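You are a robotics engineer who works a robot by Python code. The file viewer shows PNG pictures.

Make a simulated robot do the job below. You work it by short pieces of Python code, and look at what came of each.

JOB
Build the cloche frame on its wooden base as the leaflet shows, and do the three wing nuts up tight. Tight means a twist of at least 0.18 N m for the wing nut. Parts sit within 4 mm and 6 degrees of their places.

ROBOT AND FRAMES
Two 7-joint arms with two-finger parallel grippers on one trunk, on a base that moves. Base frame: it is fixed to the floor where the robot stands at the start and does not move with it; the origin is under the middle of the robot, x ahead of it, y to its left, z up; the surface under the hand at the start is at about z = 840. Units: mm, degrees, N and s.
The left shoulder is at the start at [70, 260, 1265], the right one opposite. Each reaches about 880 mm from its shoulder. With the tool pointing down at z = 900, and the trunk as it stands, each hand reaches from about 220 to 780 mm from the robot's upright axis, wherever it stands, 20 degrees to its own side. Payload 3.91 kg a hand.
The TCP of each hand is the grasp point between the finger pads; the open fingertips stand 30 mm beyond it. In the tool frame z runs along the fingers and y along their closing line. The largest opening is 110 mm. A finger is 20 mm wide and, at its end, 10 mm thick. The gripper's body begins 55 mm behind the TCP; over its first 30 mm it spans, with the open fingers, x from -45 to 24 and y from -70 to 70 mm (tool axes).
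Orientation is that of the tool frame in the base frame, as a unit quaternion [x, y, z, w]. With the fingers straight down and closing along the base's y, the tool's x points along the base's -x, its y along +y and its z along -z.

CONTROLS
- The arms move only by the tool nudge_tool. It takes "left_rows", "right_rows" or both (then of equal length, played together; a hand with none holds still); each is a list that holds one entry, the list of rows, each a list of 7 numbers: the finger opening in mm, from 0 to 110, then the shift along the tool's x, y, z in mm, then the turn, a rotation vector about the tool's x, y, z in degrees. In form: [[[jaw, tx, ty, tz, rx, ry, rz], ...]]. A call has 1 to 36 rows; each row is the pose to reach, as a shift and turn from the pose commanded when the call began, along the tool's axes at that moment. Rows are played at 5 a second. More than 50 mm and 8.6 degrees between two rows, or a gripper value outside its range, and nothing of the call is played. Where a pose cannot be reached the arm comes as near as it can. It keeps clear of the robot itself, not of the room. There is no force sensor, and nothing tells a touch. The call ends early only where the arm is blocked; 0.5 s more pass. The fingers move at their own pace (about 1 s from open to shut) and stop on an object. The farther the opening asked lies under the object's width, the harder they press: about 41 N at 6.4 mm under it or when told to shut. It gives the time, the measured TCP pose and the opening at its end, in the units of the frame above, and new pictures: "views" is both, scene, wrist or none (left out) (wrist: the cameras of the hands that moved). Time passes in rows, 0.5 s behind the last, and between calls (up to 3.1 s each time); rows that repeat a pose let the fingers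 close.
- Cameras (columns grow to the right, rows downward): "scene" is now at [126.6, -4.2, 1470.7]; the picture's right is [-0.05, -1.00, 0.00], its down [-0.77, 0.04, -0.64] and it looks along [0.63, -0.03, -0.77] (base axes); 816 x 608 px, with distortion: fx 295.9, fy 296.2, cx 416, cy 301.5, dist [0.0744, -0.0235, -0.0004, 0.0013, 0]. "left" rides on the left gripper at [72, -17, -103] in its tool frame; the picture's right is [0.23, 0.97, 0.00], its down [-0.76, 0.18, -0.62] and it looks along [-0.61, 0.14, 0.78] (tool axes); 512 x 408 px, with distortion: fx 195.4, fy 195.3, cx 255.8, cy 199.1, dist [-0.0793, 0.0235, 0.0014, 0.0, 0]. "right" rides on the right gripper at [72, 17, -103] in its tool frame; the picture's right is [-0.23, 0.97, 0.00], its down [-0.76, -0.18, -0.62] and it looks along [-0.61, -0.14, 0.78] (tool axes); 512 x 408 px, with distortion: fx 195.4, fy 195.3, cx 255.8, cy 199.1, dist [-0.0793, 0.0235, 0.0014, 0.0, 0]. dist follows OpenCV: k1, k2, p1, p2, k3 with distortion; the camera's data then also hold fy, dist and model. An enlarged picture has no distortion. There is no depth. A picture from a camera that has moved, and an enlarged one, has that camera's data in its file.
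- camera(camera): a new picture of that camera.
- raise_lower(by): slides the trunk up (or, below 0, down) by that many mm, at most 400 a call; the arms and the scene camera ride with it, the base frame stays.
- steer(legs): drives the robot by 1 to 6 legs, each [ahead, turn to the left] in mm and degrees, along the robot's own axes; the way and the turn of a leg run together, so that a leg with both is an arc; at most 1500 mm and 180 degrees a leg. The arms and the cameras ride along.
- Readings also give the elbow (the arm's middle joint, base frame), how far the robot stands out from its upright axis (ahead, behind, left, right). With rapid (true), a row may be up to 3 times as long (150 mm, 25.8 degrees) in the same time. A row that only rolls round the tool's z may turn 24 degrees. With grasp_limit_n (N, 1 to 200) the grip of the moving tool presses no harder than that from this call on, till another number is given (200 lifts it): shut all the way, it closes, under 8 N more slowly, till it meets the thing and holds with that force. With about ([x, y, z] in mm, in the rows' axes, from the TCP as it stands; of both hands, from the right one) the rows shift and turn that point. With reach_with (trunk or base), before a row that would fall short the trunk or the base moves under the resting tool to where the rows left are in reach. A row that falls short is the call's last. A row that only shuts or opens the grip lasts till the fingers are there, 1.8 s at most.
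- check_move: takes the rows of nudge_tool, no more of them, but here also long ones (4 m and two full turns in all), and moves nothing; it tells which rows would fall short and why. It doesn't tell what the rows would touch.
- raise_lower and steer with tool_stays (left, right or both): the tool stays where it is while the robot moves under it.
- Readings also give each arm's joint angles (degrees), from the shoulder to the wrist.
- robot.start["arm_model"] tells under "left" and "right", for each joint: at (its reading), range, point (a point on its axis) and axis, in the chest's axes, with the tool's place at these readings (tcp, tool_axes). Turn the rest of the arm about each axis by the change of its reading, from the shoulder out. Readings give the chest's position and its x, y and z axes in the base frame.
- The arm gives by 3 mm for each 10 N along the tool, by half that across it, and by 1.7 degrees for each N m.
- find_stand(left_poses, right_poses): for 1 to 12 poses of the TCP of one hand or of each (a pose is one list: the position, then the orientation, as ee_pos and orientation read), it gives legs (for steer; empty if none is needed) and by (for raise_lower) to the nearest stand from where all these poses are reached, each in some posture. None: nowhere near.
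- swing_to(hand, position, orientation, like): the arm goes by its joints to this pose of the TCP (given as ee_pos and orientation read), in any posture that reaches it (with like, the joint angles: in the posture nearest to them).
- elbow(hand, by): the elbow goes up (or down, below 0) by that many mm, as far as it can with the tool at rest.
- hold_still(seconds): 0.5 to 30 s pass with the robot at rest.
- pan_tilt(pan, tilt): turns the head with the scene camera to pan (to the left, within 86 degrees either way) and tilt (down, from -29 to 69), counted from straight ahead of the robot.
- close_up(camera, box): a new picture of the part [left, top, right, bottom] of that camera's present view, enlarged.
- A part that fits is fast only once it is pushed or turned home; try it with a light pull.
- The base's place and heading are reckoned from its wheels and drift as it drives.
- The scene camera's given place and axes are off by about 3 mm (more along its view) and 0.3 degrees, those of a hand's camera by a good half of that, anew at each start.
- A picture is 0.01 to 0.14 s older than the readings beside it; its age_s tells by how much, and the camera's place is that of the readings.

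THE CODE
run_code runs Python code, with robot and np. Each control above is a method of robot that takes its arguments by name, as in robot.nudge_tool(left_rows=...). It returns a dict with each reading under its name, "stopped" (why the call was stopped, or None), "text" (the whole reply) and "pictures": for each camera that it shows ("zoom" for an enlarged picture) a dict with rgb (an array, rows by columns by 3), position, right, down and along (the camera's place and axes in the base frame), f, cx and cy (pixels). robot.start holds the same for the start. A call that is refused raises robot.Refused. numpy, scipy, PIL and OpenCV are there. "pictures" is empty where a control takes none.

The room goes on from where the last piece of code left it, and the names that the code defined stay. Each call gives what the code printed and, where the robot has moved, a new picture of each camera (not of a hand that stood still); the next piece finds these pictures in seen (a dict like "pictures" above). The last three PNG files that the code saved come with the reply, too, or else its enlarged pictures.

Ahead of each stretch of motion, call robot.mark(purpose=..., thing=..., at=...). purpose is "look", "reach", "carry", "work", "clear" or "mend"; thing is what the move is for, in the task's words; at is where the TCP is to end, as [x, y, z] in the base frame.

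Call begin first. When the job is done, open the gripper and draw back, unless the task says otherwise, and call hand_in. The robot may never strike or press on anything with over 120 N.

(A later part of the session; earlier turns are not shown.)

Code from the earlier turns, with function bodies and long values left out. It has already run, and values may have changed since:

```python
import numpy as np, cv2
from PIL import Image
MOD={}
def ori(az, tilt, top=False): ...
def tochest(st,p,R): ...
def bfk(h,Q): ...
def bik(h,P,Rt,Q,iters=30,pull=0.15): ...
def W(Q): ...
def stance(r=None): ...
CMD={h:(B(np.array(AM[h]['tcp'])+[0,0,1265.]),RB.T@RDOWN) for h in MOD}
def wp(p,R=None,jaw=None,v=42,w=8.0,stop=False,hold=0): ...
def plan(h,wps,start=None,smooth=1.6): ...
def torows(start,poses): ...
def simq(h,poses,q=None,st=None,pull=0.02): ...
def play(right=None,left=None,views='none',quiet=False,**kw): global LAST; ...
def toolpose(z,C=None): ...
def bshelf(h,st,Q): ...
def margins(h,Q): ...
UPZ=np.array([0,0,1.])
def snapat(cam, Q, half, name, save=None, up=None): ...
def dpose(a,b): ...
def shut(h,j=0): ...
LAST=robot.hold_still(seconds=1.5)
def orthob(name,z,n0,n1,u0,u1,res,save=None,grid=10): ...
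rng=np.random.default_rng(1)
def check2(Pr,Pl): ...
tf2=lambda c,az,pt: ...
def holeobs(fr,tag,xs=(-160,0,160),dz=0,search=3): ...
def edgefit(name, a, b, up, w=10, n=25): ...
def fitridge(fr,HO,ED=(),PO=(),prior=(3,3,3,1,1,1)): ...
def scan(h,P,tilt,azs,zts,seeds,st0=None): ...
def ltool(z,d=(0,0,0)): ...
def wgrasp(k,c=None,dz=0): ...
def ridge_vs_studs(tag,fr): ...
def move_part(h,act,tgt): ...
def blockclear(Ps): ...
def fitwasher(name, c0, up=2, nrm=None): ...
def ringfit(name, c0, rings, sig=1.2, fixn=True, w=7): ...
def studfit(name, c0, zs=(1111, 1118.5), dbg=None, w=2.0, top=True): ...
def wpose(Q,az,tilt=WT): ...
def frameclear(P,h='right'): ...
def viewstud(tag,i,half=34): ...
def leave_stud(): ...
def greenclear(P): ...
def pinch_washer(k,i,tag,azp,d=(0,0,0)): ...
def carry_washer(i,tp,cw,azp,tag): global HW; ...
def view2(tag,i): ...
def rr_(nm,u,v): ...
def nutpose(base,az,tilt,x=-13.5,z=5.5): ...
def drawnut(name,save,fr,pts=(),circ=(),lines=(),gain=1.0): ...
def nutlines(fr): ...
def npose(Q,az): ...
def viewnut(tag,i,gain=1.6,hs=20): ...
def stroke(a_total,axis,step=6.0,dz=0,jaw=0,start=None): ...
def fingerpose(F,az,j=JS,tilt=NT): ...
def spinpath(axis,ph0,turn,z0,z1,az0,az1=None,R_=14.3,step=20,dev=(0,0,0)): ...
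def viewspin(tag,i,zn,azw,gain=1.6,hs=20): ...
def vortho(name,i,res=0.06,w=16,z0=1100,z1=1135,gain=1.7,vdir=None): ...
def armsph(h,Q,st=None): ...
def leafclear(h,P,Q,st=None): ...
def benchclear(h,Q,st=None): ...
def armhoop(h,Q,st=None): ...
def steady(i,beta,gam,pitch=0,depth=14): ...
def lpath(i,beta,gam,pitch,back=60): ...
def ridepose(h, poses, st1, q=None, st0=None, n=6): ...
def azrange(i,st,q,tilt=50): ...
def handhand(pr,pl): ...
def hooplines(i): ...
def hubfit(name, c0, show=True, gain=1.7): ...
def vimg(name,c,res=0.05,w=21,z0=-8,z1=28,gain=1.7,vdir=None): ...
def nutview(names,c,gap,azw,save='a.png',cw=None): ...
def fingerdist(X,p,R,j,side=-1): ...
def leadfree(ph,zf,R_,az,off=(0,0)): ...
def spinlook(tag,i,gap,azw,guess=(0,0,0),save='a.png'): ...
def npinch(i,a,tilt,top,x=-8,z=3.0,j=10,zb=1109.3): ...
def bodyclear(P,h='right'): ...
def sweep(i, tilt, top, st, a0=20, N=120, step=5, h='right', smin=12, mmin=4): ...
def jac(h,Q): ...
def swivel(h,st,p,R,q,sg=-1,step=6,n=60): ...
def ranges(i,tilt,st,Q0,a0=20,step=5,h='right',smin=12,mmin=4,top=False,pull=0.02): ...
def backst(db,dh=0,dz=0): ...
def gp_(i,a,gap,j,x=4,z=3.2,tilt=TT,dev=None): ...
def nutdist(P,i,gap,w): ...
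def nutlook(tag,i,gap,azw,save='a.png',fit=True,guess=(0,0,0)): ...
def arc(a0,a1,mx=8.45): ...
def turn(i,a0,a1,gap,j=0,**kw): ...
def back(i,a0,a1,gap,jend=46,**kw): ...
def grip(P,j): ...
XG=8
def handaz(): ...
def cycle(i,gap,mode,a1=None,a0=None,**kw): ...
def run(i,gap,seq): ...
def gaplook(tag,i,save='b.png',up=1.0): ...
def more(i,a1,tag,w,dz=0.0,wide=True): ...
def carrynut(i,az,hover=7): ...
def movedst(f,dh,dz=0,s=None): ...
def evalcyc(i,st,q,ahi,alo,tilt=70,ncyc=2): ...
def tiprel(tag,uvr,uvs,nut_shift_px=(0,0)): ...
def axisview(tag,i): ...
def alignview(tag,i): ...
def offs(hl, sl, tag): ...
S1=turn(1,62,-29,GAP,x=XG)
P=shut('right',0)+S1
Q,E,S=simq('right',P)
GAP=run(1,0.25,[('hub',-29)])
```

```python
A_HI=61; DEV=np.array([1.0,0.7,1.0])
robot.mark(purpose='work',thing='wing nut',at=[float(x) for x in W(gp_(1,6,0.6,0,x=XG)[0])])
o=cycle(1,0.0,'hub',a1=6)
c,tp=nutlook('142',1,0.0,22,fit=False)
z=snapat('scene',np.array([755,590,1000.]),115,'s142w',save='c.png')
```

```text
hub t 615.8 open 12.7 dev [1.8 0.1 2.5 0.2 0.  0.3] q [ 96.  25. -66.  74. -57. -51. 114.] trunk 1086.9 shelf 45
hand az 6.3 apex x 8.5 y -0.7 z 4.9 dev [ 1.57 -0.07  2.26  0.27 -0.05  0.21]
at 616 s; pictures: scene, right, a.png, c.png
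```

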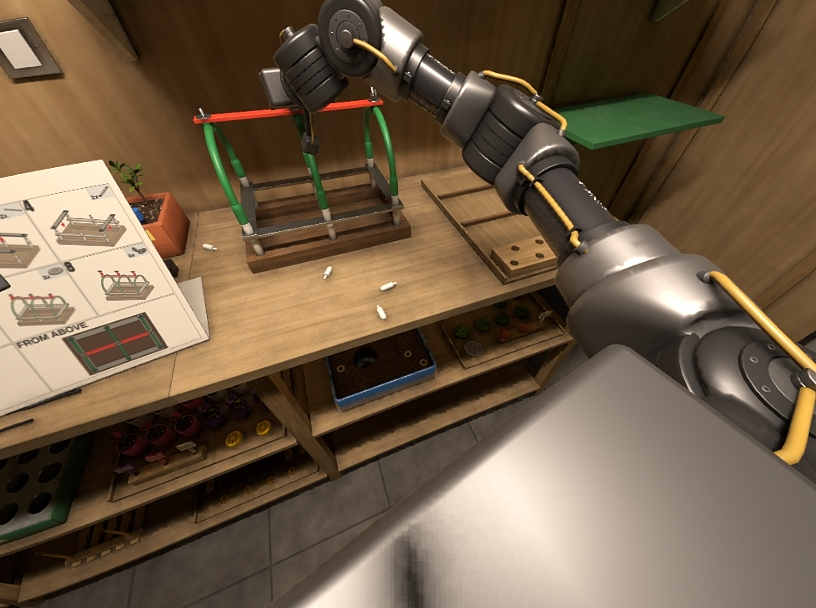

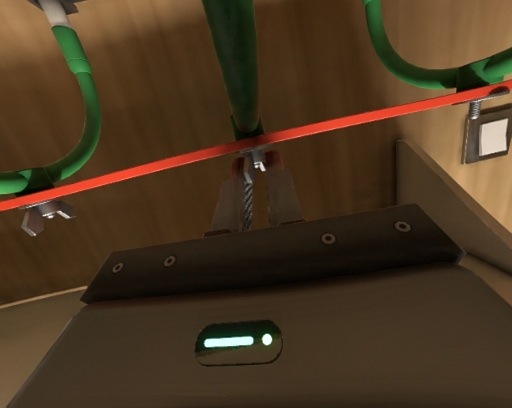

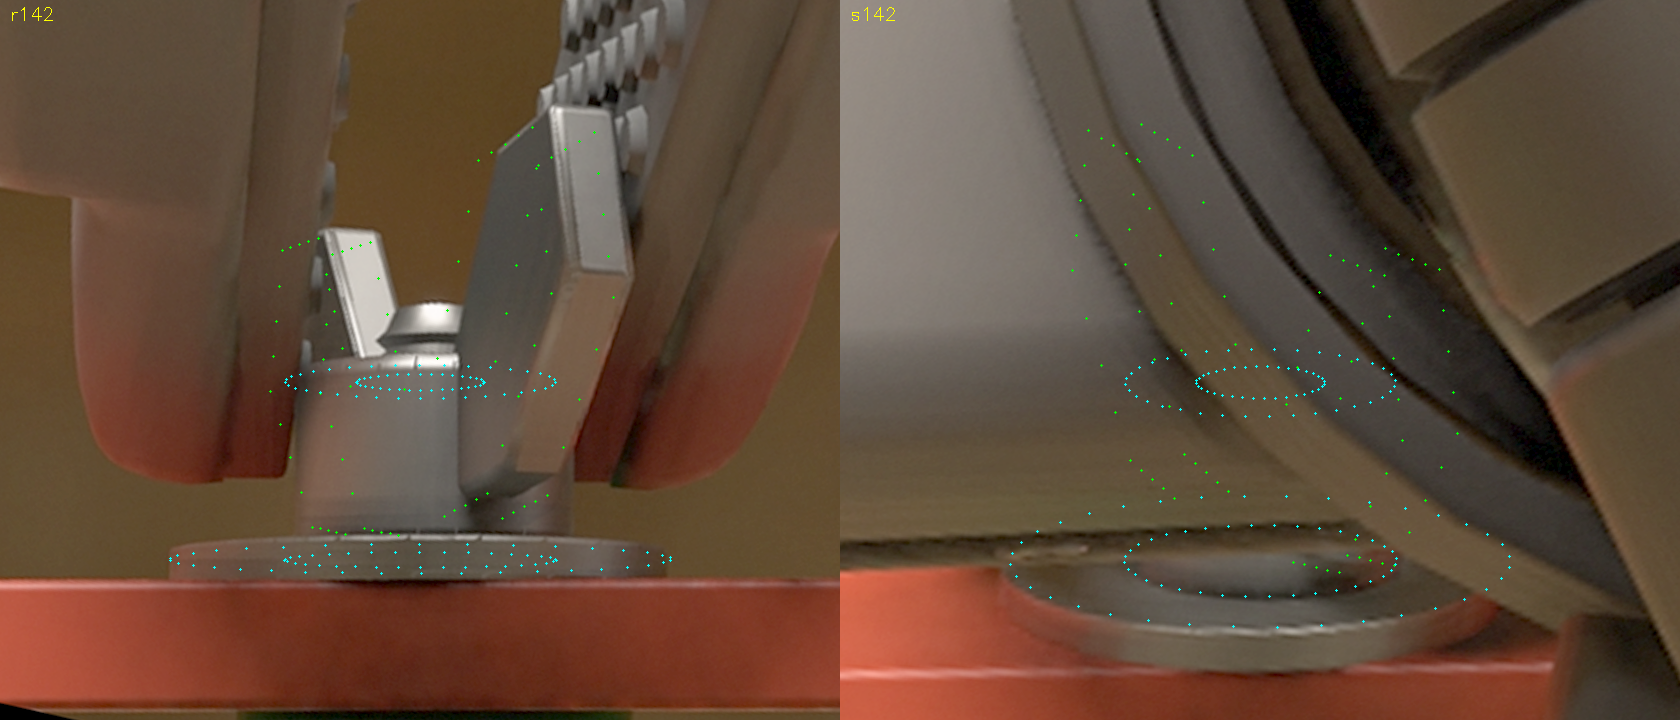

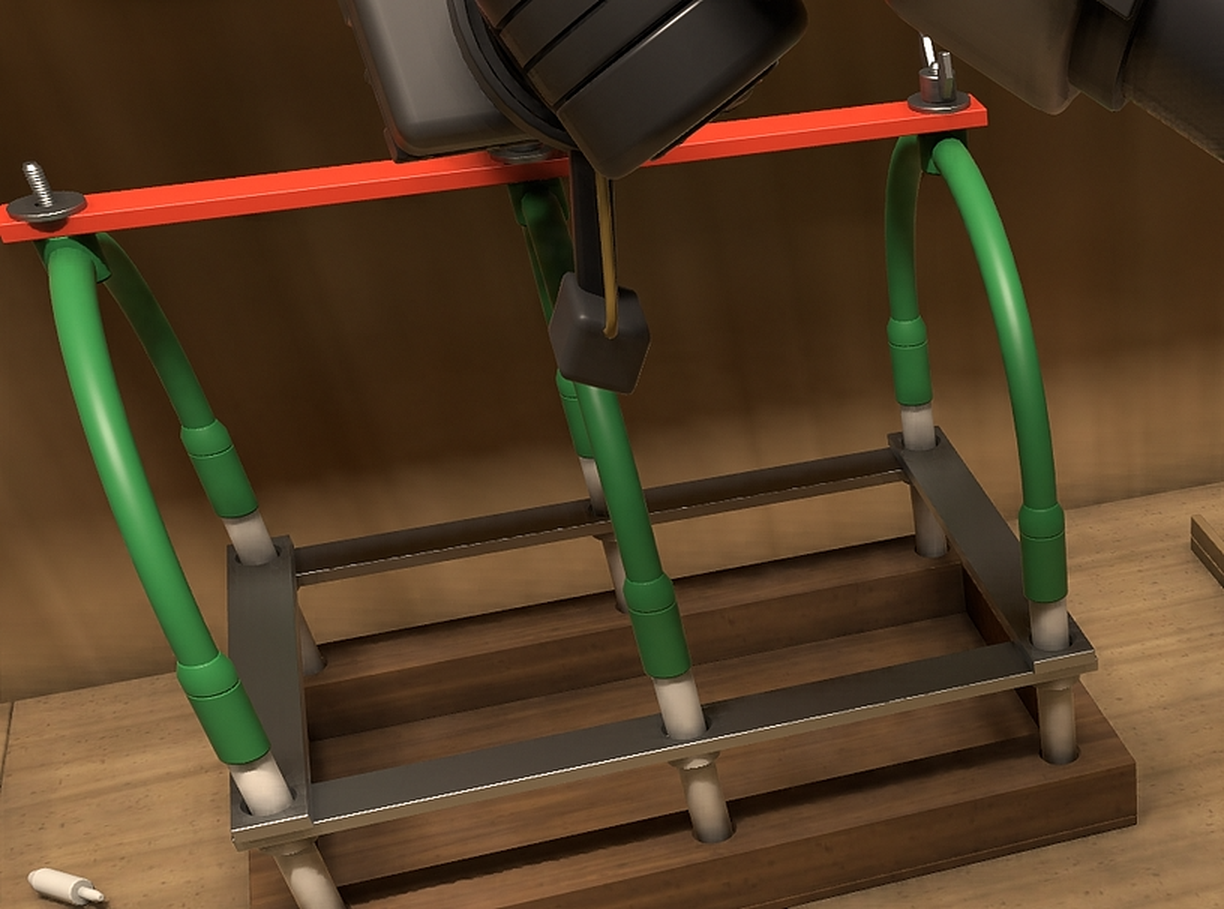

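```python
more(1,-20,'143',-3,dz=-0.6,wide=False); z=snapat('scene',np.array([755,590,1000.]),115,'s143w',save='c.png')
```

```text
right t 617.2 at [ 740.66  595.83 1133.8 ] meas-cmd [ 1.12 -0.01  2.8 ] [ 0.08 -0.28  0.88] open 12.7 
   q [ 98.4   8.5 -64.1  53.1 -71.2 -74.  131.2] shelf 81 trunk 1084.3 stopped None
hand az -19.2 apex x 7.5 y -1.3 z 5.2 dev [-0.05 -0.54  3.1   0.03 -0.22  0.78]
at 617 s; pictures: scene, right, a.png, c.png
```

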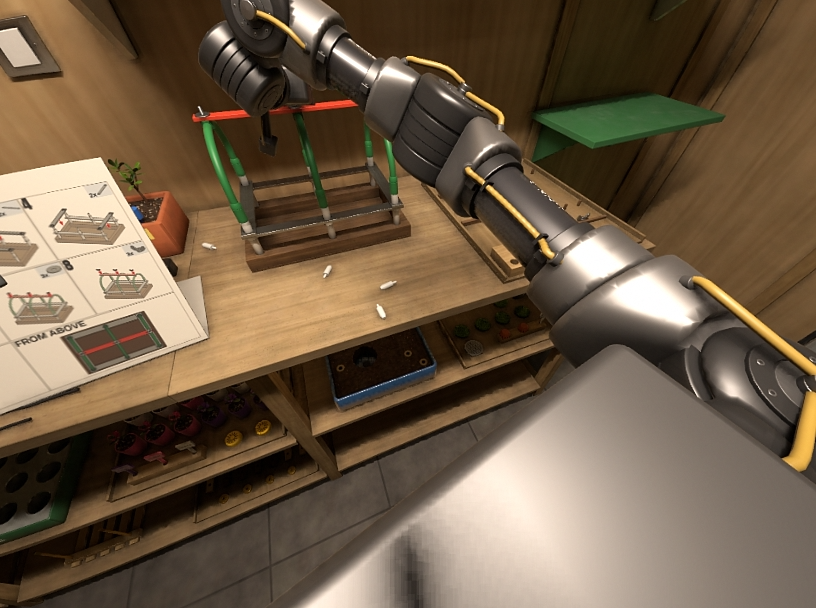

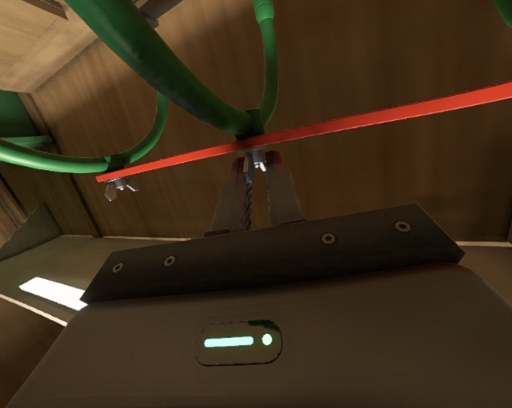

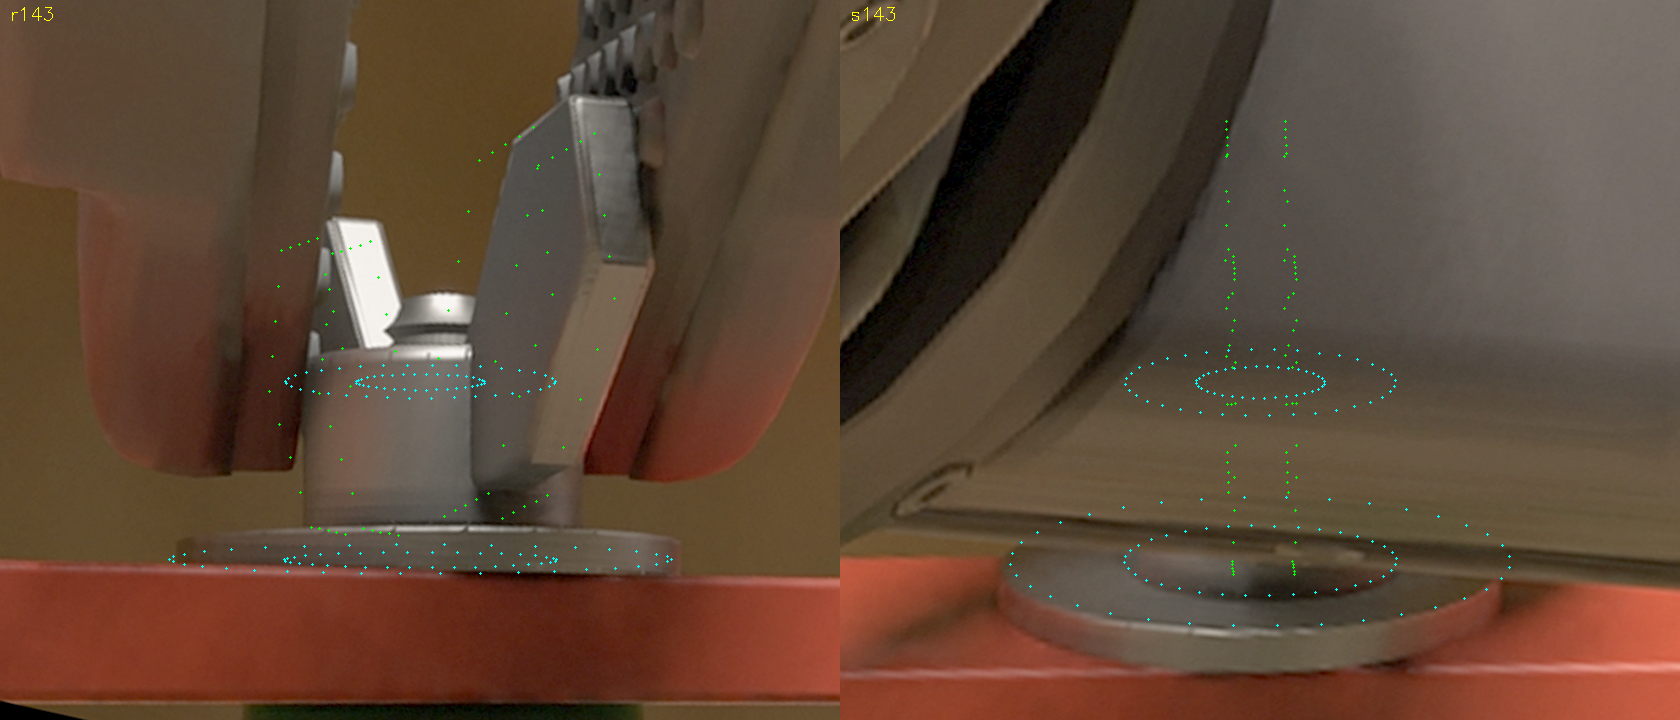

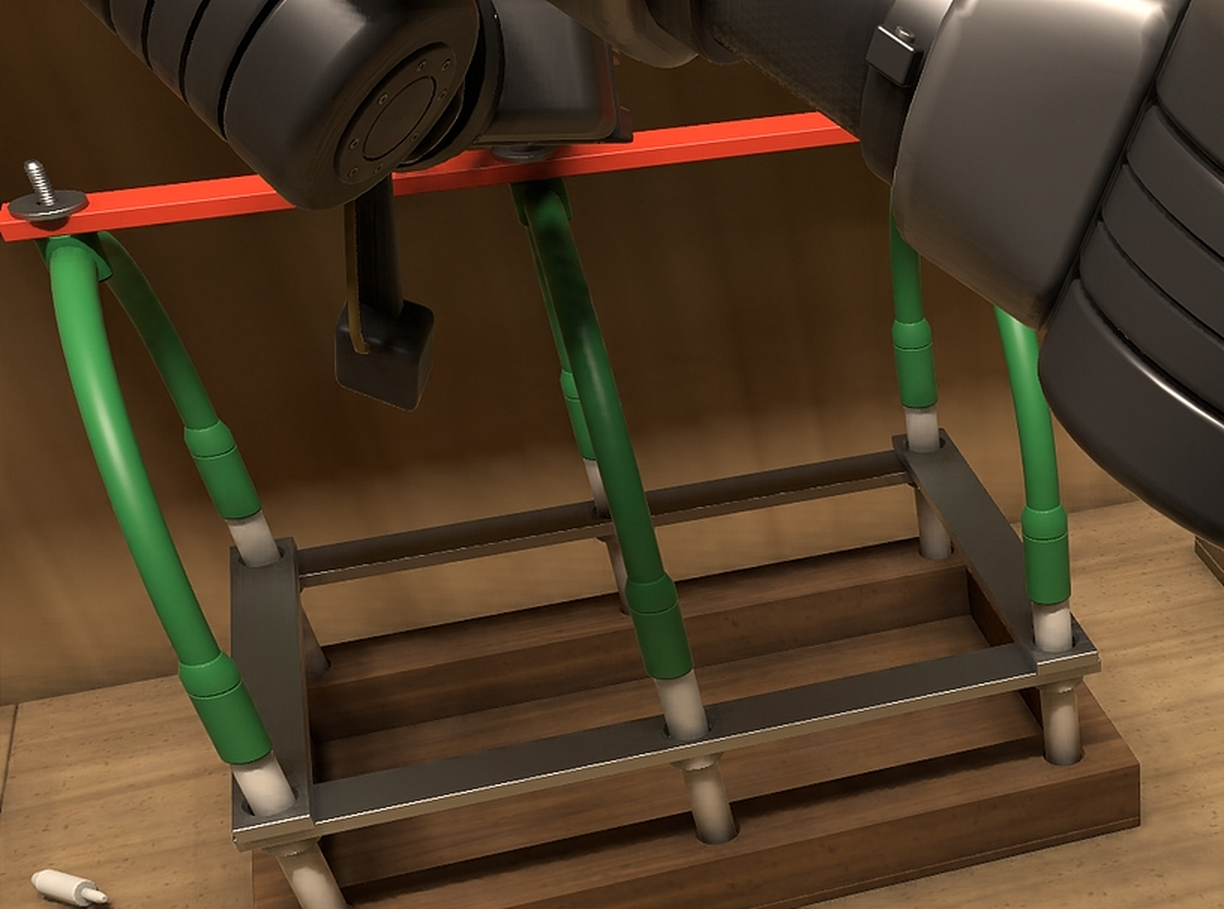

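```python
robot.mark(purpose='clear',thing='wing nut',at=[float(x) for x in W(CMD['right'][0])])
play(right=shut('right',28),grasp_limit_n=200)
c,tp=nutlook('144',1,0.0,-2,fit=False)
z=snapat('scene',np.array([497,-24,857.]),22,'s144t'); nutview(['s144t','r125'],np.array([496.5,-24,848.4]),0,89,save='b.png')
Image.fromarray(orthob('s144t',861,450,540,-80,30,0.15)).save('c.png')
```

```text
right t 619.0 at [ 741.24  596.27 1132.8 ] meas-cmd [1.7  0.43 1.8 ] [0.19 0.2  0.06] open 27.9 
   q [ 98.4   7.9 -63.6  52.  -71.6 -74.5 131.5] shelf 79 trunk 1084.1 stopped None
hand az -19.9 apex x 7.8 y -0.1 z 3.7 dev [0.85 0.55 1.82 0.19 0.23 0.05]
at 619 s; pictures: scene, right, a.png, b.png, c.png
```

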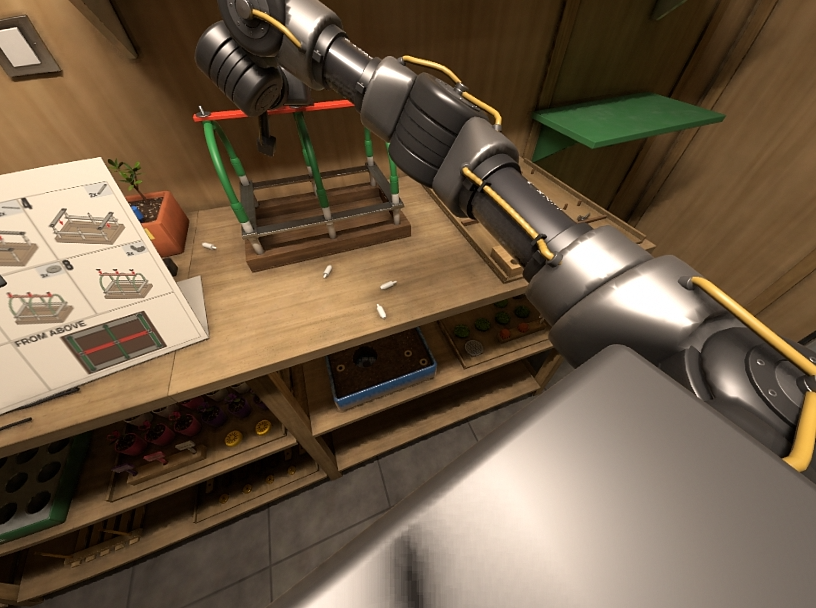

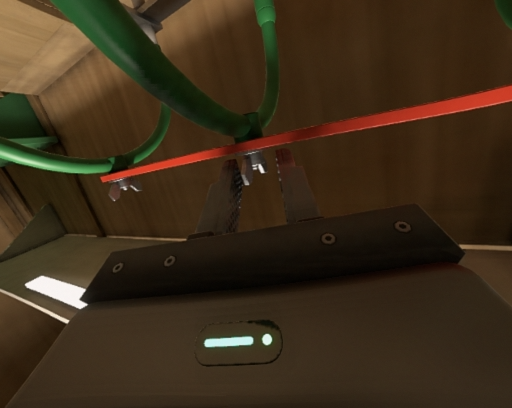

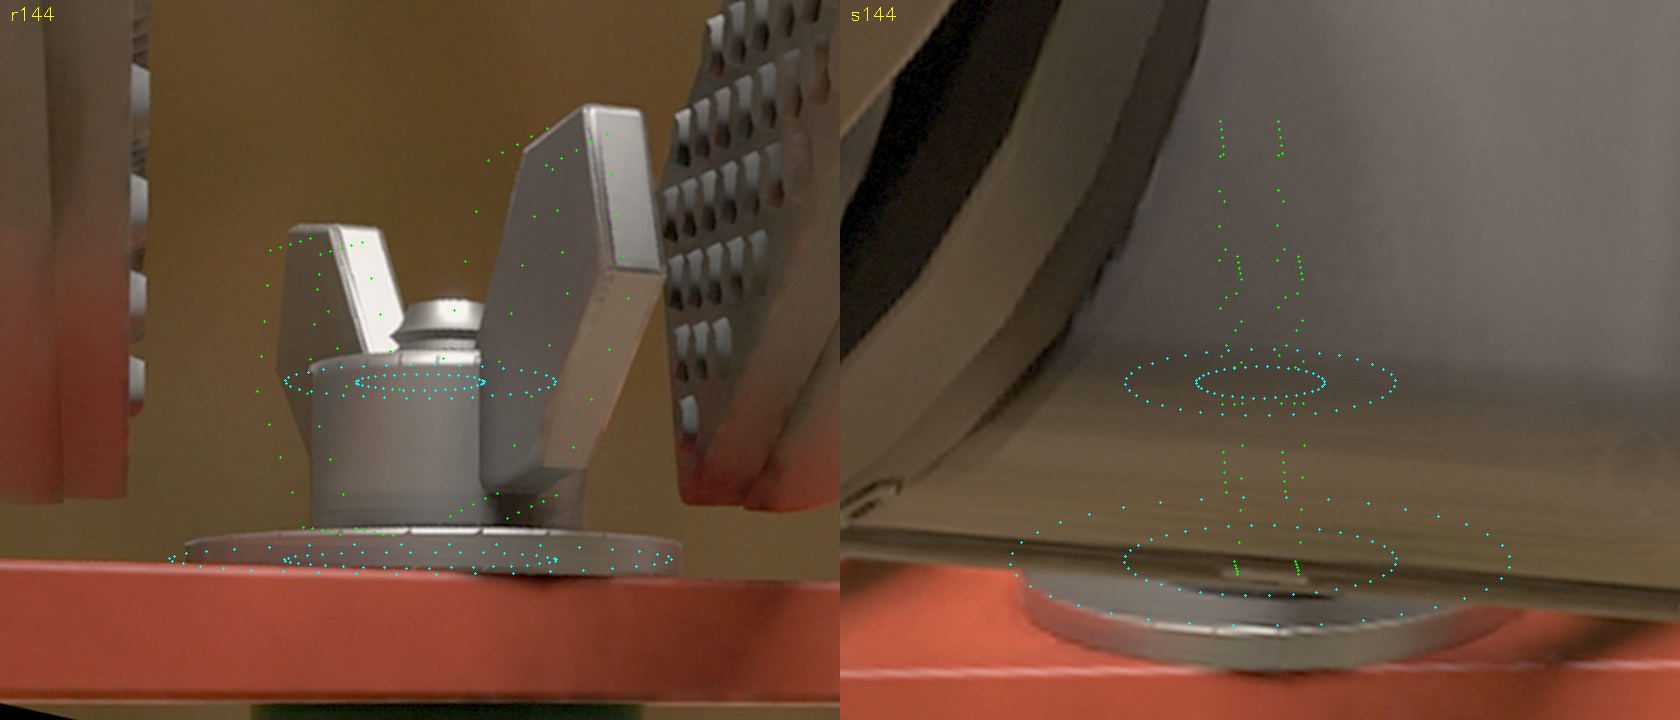

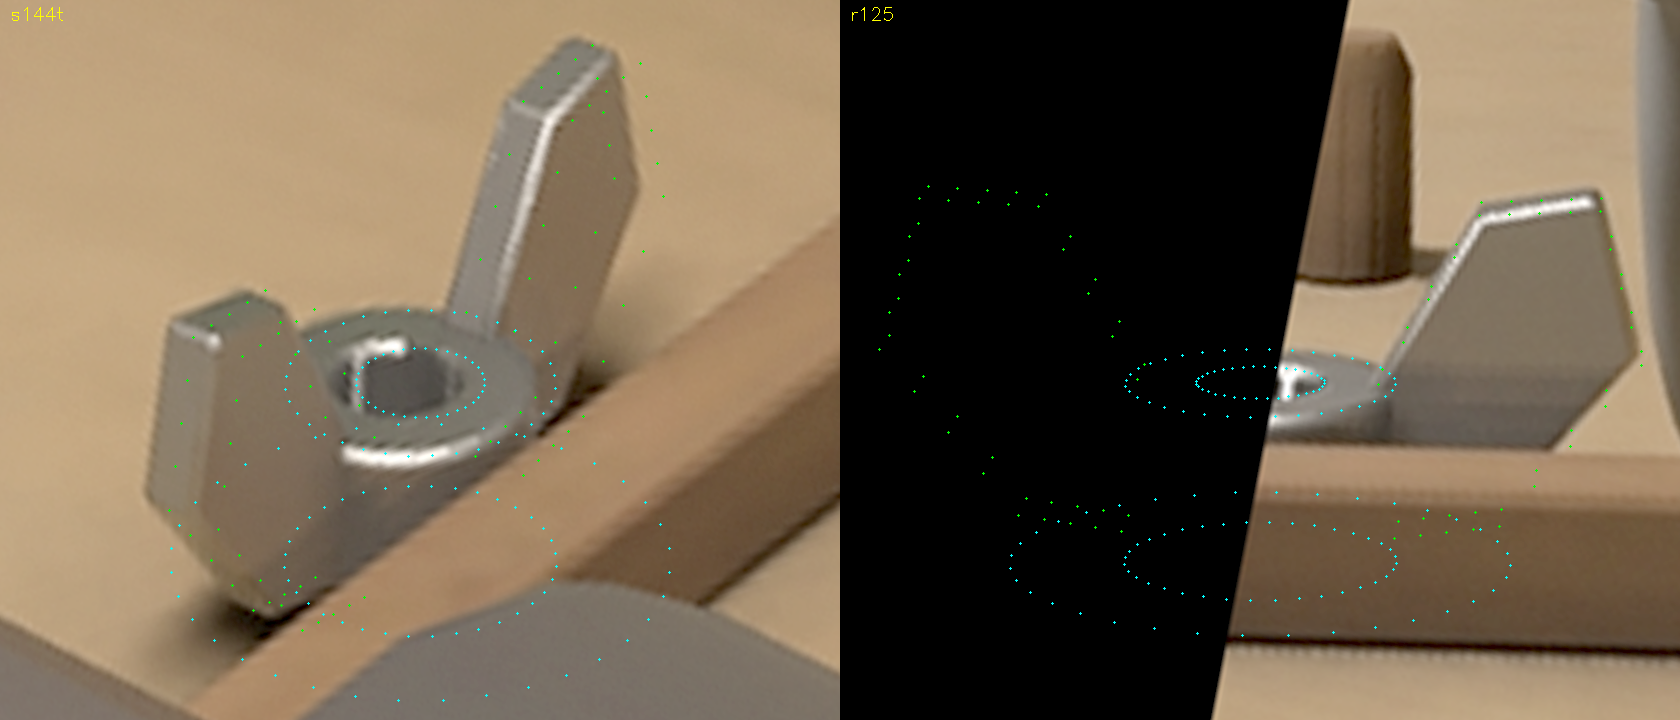

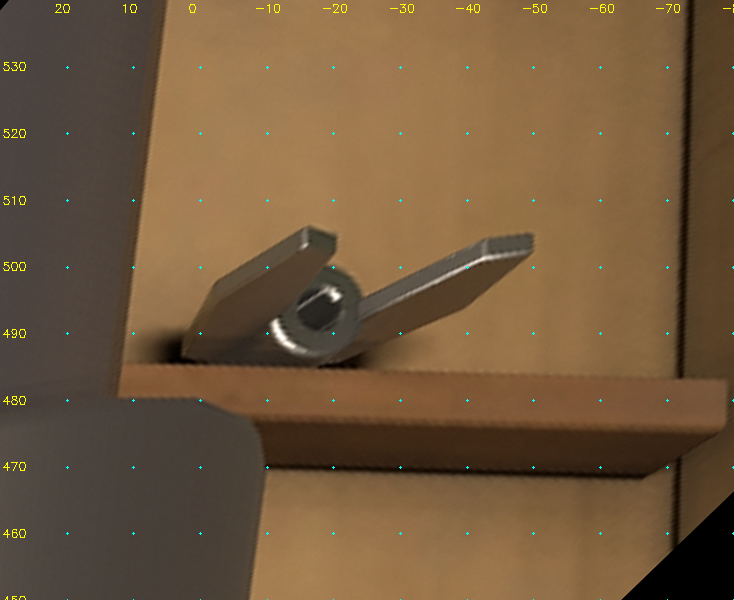

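```python
s1=stance(); m=MOD['right']
def evalfam(i,st,ahi=62,alo=-29,tilt=70):
    P=gp_(i,20,1.5,46,x=8,tilt=tilt); pc,Rc=tochest(st,P[0],P[1]); q=bik('right',pc[None],Rc[None],np.array([[105,20,-85,70,-55,-30,110.]]),iters=25,pull=.02)[0][0]
    SW=np.r_[swivel('right',st,P[0],P[1],q,sg=1,n=10)[::-3][:-1],swivel('right',st,P[0],P[1],q,n=48)[::3]]; Q=SW.copy(); mg=np.full((len(Q),7),1e3); Em=np.zeros(len(Q)); Sm=np.full(len(Q),1e3); Bm=Sm.copy()
    for a in np.r_[arc(20,ahi),arc(ahi,alo),arc(alo,ahi)]:
        P=gp_(i,a,1.5,46,x=8,tilt=tilt); pc,Rc=tochest(st,P[0],P[1]); Q,e,er=bik('right',np.tile(pc,(len(Q),1)),np.tile(Rc,(len(Q),1,1)),Q,iters=8,pull=.02)
        mg=np.minimum(mg,np.minimum(Q-m['lo'],m['hi']-Q)); Em=np.maximum(Em,e+2*er); Sm=np.minimum(Sm,bshelf('right',st,Q)); Bm=np.minimum(Bm,benchclear('right',Q,st))
    sc=np.minimum(np.minimum(mg[:,[1,4,6]].min(1),mg[:,3]-12),Sm-25)-Em; ez=bfk('right',SW)[2][:,3,2]+st[3]
    return SW,sc,ez,mg,Bm
for f,dh in((40,0),(70,0),(100,0),(0,10),(30,10),(60,10),(-20,18),(10,18),(40,18),(-30,26),(0,26)):
    st=movedst(f,dh); SW,sc,ez,mg,Bm=evalfam(0,st); k=sc.argmax()
    print(f,dh,' '.join('%d:%d'%(q[2],s) for q,s in zip(SW,np.clip(sc,-9,99))),'| best',SW[k].round().astype(int),mg[k].round()[[1,3,4,6]],'bench %d'%Bm[k])
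```

```text
40 0 -121:-4 -109:-3 -96:-3 -80:0 -67:2 -56:4 -45:6 -35:7 -28:7 -23:7 -20:7 -18:4 -16:1 -15:0 -12:0 -8:0 | best [ 76   2 -29  74 -40 -69  63] [ 8. 32. 14. 91.] bench 80
70 0 -120:0 -107:0 -95:0 -78:1 -66:2 -54:6 -42:9 -33:10 -26:8 -21:2 -19:1 -18:1 -18:0 -19:0 -19:0 -18:0 -16:0 | best [ 79   6 -33  79 -58 -69  87] [11. 42. 15. 69.] bench 105
100 0 -119:-9 -106:-9 -94:-9 -77:-9 -65:-9 -52:-9 -40:0 -30:2 -21:6 -16:1 -15:-9 -15:-9 -17:-9 -19:-9 -21:-9 -23:-9 -25:-9 -25:-9 -25:-9 -21:-9 | best [ 74   1 -22  85 -70 -78  88] [11. 50.  6. 61.] bench 77
0 10 -124:-9 -111:-9 -98:-8 -80:-2 -67:6 -55:14 -43:19 -33:16 -24:11 -18:9 -14:10 -12:12 -11:9 -9:7 -8:5 -5:4 0:-3 6:-9 | best [ 84  21 -44  74 -54 -59  91] [20. 32. 22. 69.] bench 140
30 10 -123:-9 -110:-9 -97:-9 -79:-9 -66:0 -53:1 -41:11 -30:13 -21:7 -15:1 -12:0 -10:5 -11:5 -11:3 -12:1 -12:1 -11:1 -9:1 -4:0 2:-3 | best [ 78  18 -30  81 -63 -68  90] [23. 46. 14. 64.] bench 106
60 10 -122:-9 -109:-9 -96:-9 -78:-9 -65:-9 -52:-9 -39:-9 -27:0 -16:1 -9:1 -5:0 -5:1 -6:0 -8:0 -10:-9 -13:-9 -16:-3 -18:0 -19:0 -20:0 | best [ 71   8  -9  88 -73 -82  82] [23. 55.  1. 58.] bench 59
-20 18 -125:-9 -112:-9 -99:-5 -81:3 -67:6 -54:13 -41:19 -30:15 -20:8 -13:3 -8:3 -6:9 -5:16 -5:13 -4:12 -4:11 -2:11 1:0 7:-9 16:-9 | best [ 84  31 -42  78 -59 -59  96] [31. 39. 21. 61.] bench 138
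10 18 -124:-9 -111:-9 -98:-9 -79:-9 -66:-9 -52:0 -39:1 -27:5 -16:6 -8:2 -4:0 -2:2 -2:11 -3:10 -4:9 -6:8 -8:8 -9:9 -8:9 -6:1 | best [ 64  11  -2  91 -30 -84  36] [12. 53. 17. 97.] bench 13
40 18 -124:-9 -111:-9 -97:-9 -79:-9 -66:-9 -52:-9 | best [ 98  39 -66  93 -73 -51 131] [ 7. 35.  0.  0.] bench 18
-30 26 -126:-9 -112:-9 -99:-9 -80:-9 -66:-9 -52:0 -39:1 -26:10 -15:7 -5:2 0:0 2:1 3:13 3:20 2:19 0:18 0:18 -1:18 0:5 2:1 | best [ 62  17   3  91 -18 -83  22] [ 20.  53.  33. 105.] bench 11
0 26 -126:-9 -112:-9 -98:-9 -80:-9 -66:-9 -52:-9 -38:-9 | best [ 90  47 -52  91 -75 -54 122] [18. 41.  0.  0.] bench 45
at 619 s; pictures: none, as the robot has not moved
```

```python
NB=np.array([497.3,-23.6,848.4]); az=-1.5
p,R=CMD['right']; pg,Rg=nutpose(NB,az,50,x=1,z=4.5); pre=pg-Rg[:,2]*20+UPZ*16
P=plan('right',[wp(p-R[:,2]*16+UPZ*14,v=14),wp([645,570,1170],ori(-12,62),v=44),wp([560,330,1130],ori(-5,55),36,v=48),wp([470,40,985],ori(az,50),46,v=48),wp(pre,Rg,46,v=36)])
Q,E,S=simq('right',P+[(pg,Rg,46)]); print(len(P),E.max(),S.min(),margins('right',Q).round(),Q[-1].round(),'bench',benchclear('right',Q).min().round(),frameclear(P)[:12],nutdist(P[:4],1,0,-2).round(1),blockclear(P+[(pg,Rg,46)]).min())
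c=robot.check_move(right_rows=[torows(CMD['right'],P+[(pg,Rg,46)])]); print(c['text']); assert 'every row' in c['text'] and E.max()<2
robot.mark(purpose='reach',thing='wing nut',at=[float(x) for x in W(pg)])
play(right=P)
z=snapat('right',NB+UPZ*8,45,'r145'); tp=toolpose(z); print('dev',dpose(tp,CMD['right']).round(2))
snapat('scene',NB+UPZ*8,20,'s145'); nutview(['r145','s145'],NB,0,88.5)
z=snapat('scene',np.array([755,590,1000.]),120,'s145w',save='c.png')
```

```text
21 54.88228888241194 76.74449509827346 [72. 20. 69. 23.  1.  0. 39.] [  53.   26.   78.   89.   -1. -106.  -71.] bench -23.0 [8, 11, 23, 49, 65, 87, 76, 77, 86, 110, 139, 170] [ 7.   8.1 10.1 40.8] 43.0
right hand would fall short: row 7, 8, 9, 10, 11, 12, 13, 14, 15, 16, 17, 18, 19, 20, 21, 22 (row 7: joint 6 at its end (1 is at the shoulder); short by 26.0 mm and 1.0 degrees; another posture of the arm reaches the last pose; with reach_with the robot looks for a place from which the rows are in reach)
Traceback (most recent call last):
  File "code240", line 5, in <module>
    c=robot.check_move(right_rows=[torows(CMD['right'],P+[(pg,Rg,46)])]); print(c['text']); assert 'every row' in c['text'] and E.max()<2
                                                                                                   ^^^^^^^^^^^^^^^^^^^^^^^^^^^^^^^^^^^^^^
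AssertionError
at 619 s; pictures: scene
```

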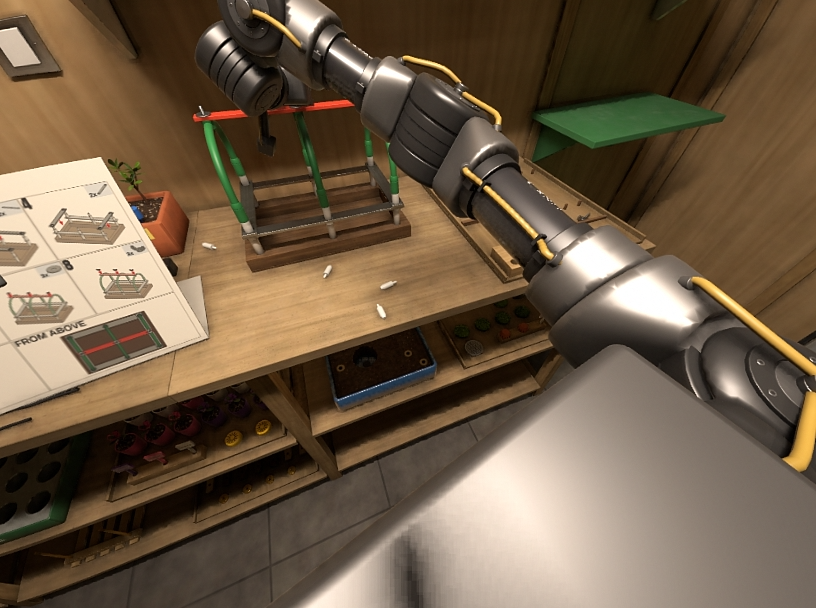

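```python
p,R=CMD['right']; cands=[]
for a1,a2,a3 in((5,22,8),(10,30,10),(0,15,5)):
    P=plan('right',[wp(p-R[:,2]*16+UPZ*14,v=14),wp([675,545,1175],ori(a1,64),v=44),wp([600,330,1130],ori(a2,56),36,v=48),wp([480,40,985],ori(a3,51),46,v=48),wp(pre,Rg,46,v=36)])
    for pull in(0,.05):
        Q,E,S=simq('right',P+[(pg,Rg,46)],pull=pull); print(a1,a2,len(P),E.max().round(1),S.min().round(),margins('right',Q).round(),Q[-1].round(),'bench',benchclear('right',Q).min().round(),frameclear(P)[:12],nutdist(P[:4],1,0,-2).round(1),blockclear(P+[(pg,Rg,46)]).min())
    c=robot.check_move(right_rows=[torows(CMD['right'],P+[(pg,Rg,46)])]); print(c['text']); cands.append(P)
```

```text
5 22 22 75.8 73.0 [72.  7. 69. 35.  0.  0. 37.] [  53.   26.   78.   89.    0. -106.  -72.] bench -20.0 [8, 11, 15, 28, 47, 61, 68, 52, 59, 71, 97, 126] [ 7.   8.  10.  14.4] 43.0
5 22 22 75.8 73.0 [73.  9. 69. 35.  3.  0. 41.] [  53.   26.   78.   89.    0. -106.  -72.] bench -20.0 [8, 11, 15, 28, 47, 61, 68, 52, 59, 71, 97, 126] [ 7.   8.  10.  14.4] 43.0
right hand would fall short: row 8, 9, 10, 11, 12, 13, 14, 15, 16, 17, 18, 19, 20, 21, 22, 23 (row 8: the arm would meet the robot's body; short by 46.0 mm and 4.0 degrees; another posture of the arm reaches the last pose; with reach_with the robot looks for a place from which the rows are in reach)
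10 30 22 91.5 70.0 [72.  5. 69. 37.  0.  0. 37.] [  53.   26.   78.   89.    0. -106.  -72.] bench -20.0 [8, 11, 16, 27, 42, 57, 64, 57, 53, 67, 91, 118] [ 7.1  8.2 10.5 13.1] 43.0
10 30 22 91.5 70.0 [73.  7. 69. 37.  3.  0. 41.] [  53.   26.   78.   89.    0. -106.  -72.] bench -20.0 [8, 11, 16, 27, 42, 57, 64, 57, 53, 67, 91, 118] [ 7.1  8.2 10.5 13.1] 43.0
right hand would fall short: row 8, 9, 10, 11, 12, 13, 14, 15, 16, 17, 18, 19, 20, 21, 22, 23 (row 8: the arm would meet the robot's body; short by 45.0 mm and 4.0 degrees; another posture of the arm reaches the last pose; with reach_with the robot looks for a place from which the rows are in reach)
0 15 21 61.6 72.0 [72.  9. 69. 33.  0.  0. 38.] [  53.   26.   78.   89.   -0. -106.  -72.] bench -20.0 [8, 11, 16, 34, 57, 68, 55, 58, 65, 90, 120, 154] [ 7.1  8.3  8.9 19.9] 43.0
0 15 21 61.6 72.0 [73. 12. 69. 33.  3.  0. 41.] [  53.   26.   78.   89.   -0. -106.  -72.] bench -20.0 [8, 11, 16, 34, 57, 68, 55, 58, 65, 90, 120, 154] [ 7.1  8.3  8.9 19.9] 43.0
right hand would fall short: row 7, 8, 9, 10, 11, 12, 13, 14, 15, 16, 17, 18, 19, 20, 21, 22 (row 7: the arm would meet the robot's body; short by 19.0 mm and 1.0 degrees; another posture of the arm reaches the last pose; with reach_with the robot looks for a place from which the rows are in reach)
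at 619 s; pictures: scene
```

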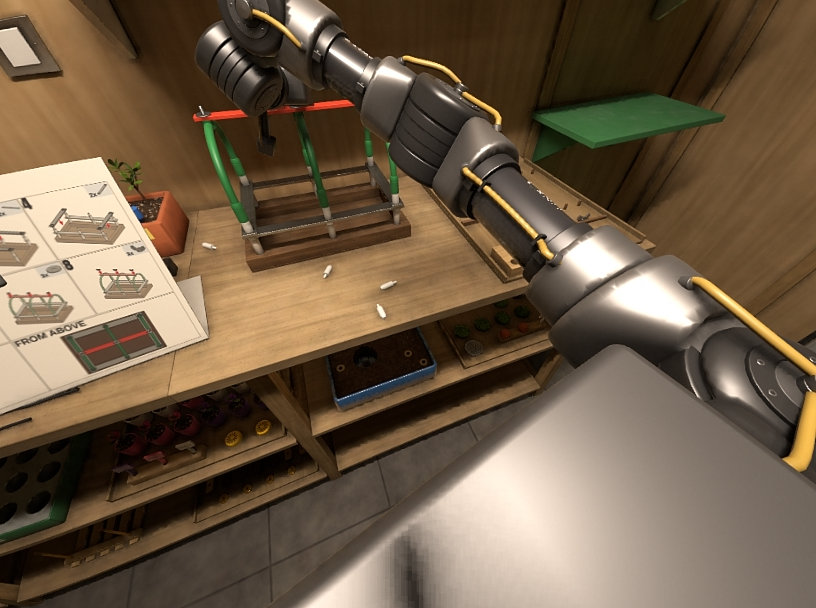

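```python
res=[]
for k in range(260):
    a1,t1=rng.uniform(-25,25),rng.uniform(62,78); a2,t2=rng.uniform(-25,35),rng.uniform(52,80); a3,t3=rng.uniform(-10,20),rng.uniform(50,66)
    p1=[rng.uniform(640,700),rng.uniform(520,590),rng.uniform(1160,1185)]; p2=[rng.uniform(520,680),rng.uniform(280,360),rng.uniform(1030,1160)]; p3=[rng.uniform(470,540),40,rng.uniform(960,1010)]
    ws=[wp(p-R[:,2]*16+UPZ*14,v=14),wp(p1,ori(a1,t1),v=44),wp(p2,ori(a2,t2),36,v=48),wp(p3,ori(a3,t3),46,v=48),wp(pre,Rg,46,v=36)]
    P=plan('right',ws); Q,E,S=simq('right',P+[(pg,Rg,46)],pull=0.0)
    if E.max()<1 and Q[-1][2]<-60:
        fc=min(frameclear(P[3:14])); res.append((round(margins('right',Q)[4],1),len(P),fc,round(S.min()),np.round([a1,t1,a2,t2,a3,t3]).tolist(),np.round(p1+p2+p3).tolist(),P))
res.sort(key=lambda r:-r[0]+0.5*r[1]); print(len(res))
for r in res[:8]: print(r[:6])
```

```text
47
(np.float64(4.7), 24, 2, 72, [22.0, 73.0, 20.0, 74.0, 11.0, 59.0], [695.0, 588.0, 1167.0, 639.0, 283.0, 1048.0, 509.0, 40.0, 969.0])
(np.float64(4.6), 24, 21, 76, [15.0, 76.0, 26.0, 75.0, -4.0, 56.0], [697.0, 569.0, 1169.0, 580.0, 288.0, 1124.0, 529.0, 40.0, 1004.0])
(np.float64(4.6), 24, -4, 75, [18.0, 78.0, 11.0, 57.0, -1.0, 51.0], [697.0, 541.0, 1170.0, 674.0, 300.0, 1058.0, 480.0, 40.0, 971.0])
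(np.float64(4.5), 24, 20, 77, [16.0, 77.0, 14.0, 63.0, -3.0, 57.0], [692.0, 573.0, 1161.0, 680.0, 300.0, 1134.0, 498.0, 40.0, 979.0])
(np.float64(3.9), 23, -6, 77, [11.0, 77.0, 15.0, 72.0, 0.0, 56.0], [686.0, 585.0, 1165.0, 655.0, 340.0, 1034.0, 509.0, 40.0, 972.0])
(np.float64(3.4), 22, 25, 76, [3.0, 74.0, 22.0, 56.0, 4.0, 52.0], [699.0, 576.0, 1170.0, 618.0, 300.0, 1111.0, 472.0, 40.0, 982.0])
(np.float64(4.3), 24, 13, 72, [21.0, 73.0, 19.0, 61.0, -2.0, 59.0], [694.0, 555.0, 1167.0, 640.0, 345.0, 1072.0, 512.0, 40.0, 999.0])
(np.float64(3.8), 23, 28, 75, [5.0, 77.0, 19.0, 63.0, 20.0, 51.0], [691.0, 582.0, 1178.0, 574.0, 289.0, 1086.0, 536.0, 40.0, 968.0])
at 619 s; pictures: none, as the robot has not moved
```

```python
P=plan('right',[wp(p-R[:,2]*16+UPZ*14,v=14),wp([695,578,1174],ori(8,76),v=44),wp([605,295,1112],ori(22,61),36,v=48),wp([485,40,982],ori(4,52),46,v=48),wp(pre,Rg,46,v=36)])
Q,E,S=simq('right',P+[(pg,Rg,46)],pull=0); print(len(P),E.max().round(1),S.min().round(),margins('right',Q).round(),Q[-1].round(),'bench',benchclear('right',Q).min().round(),frameclear(P)[:14],nutdist(P[:6],1,0,-2).round(1),nutdist(P,2,0,-2).min().round(1),blockclear(P+[(pg,Rg,46)]).min())
c=robot.check_move(right_rows=[torows(CMD['right'],P+[(pg,Rg,46)])]); print(c['text']); assert 'every row' in c['text'] and E.max()<2 and min(frameclear(P)[2:])>10
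robot.mark(purpose='reach',thing='wing nut',at=[float(x) for x in W(pg)])
play(right=P)
z=snapat('right',NB+UPZ*8,45,'r145'); tp=toolpose(z); print('dev',dpose(tp,CMD['right']).round(2))
snapat('scene',NB+UPZ*8,20,'s145'); nutview(['r145','s145'],NB,0,88.5)
z=snapat('scene',np.array([755,590,1000.]),120,'s145w',save='c.png')
```

```text
23 0.0 76.0 [72. 30. 69. 40.  4. 38. 37.] [ 61. 102. -78.  88. -23.   5.  94.] bench 15.0 [8, 11, 17, 25, 35, 44, 51, 52, 41, 44, 53, 83, 119, 154] [ 7.1  7.8 13.1 17.2 22.8 30.7] 45.8 43.0
every row is in reach
right t 624.9 at [469.99 -21.6  907.6 ] meas-cmd [ 3.55  1.19 -1.1 ] [ 0.01  0.17 -0.11] open 46.0 
   q [ 60.8 105.  -73.8  90.8 -27.5   5.3  94.9] shelf 385 trunk 1084.4 stopped None
dev [ 3.46  1.26 -0.63  0.07  0.11 -0.07]
at 625 s; pictures: scene, right, a.png, c.png
```

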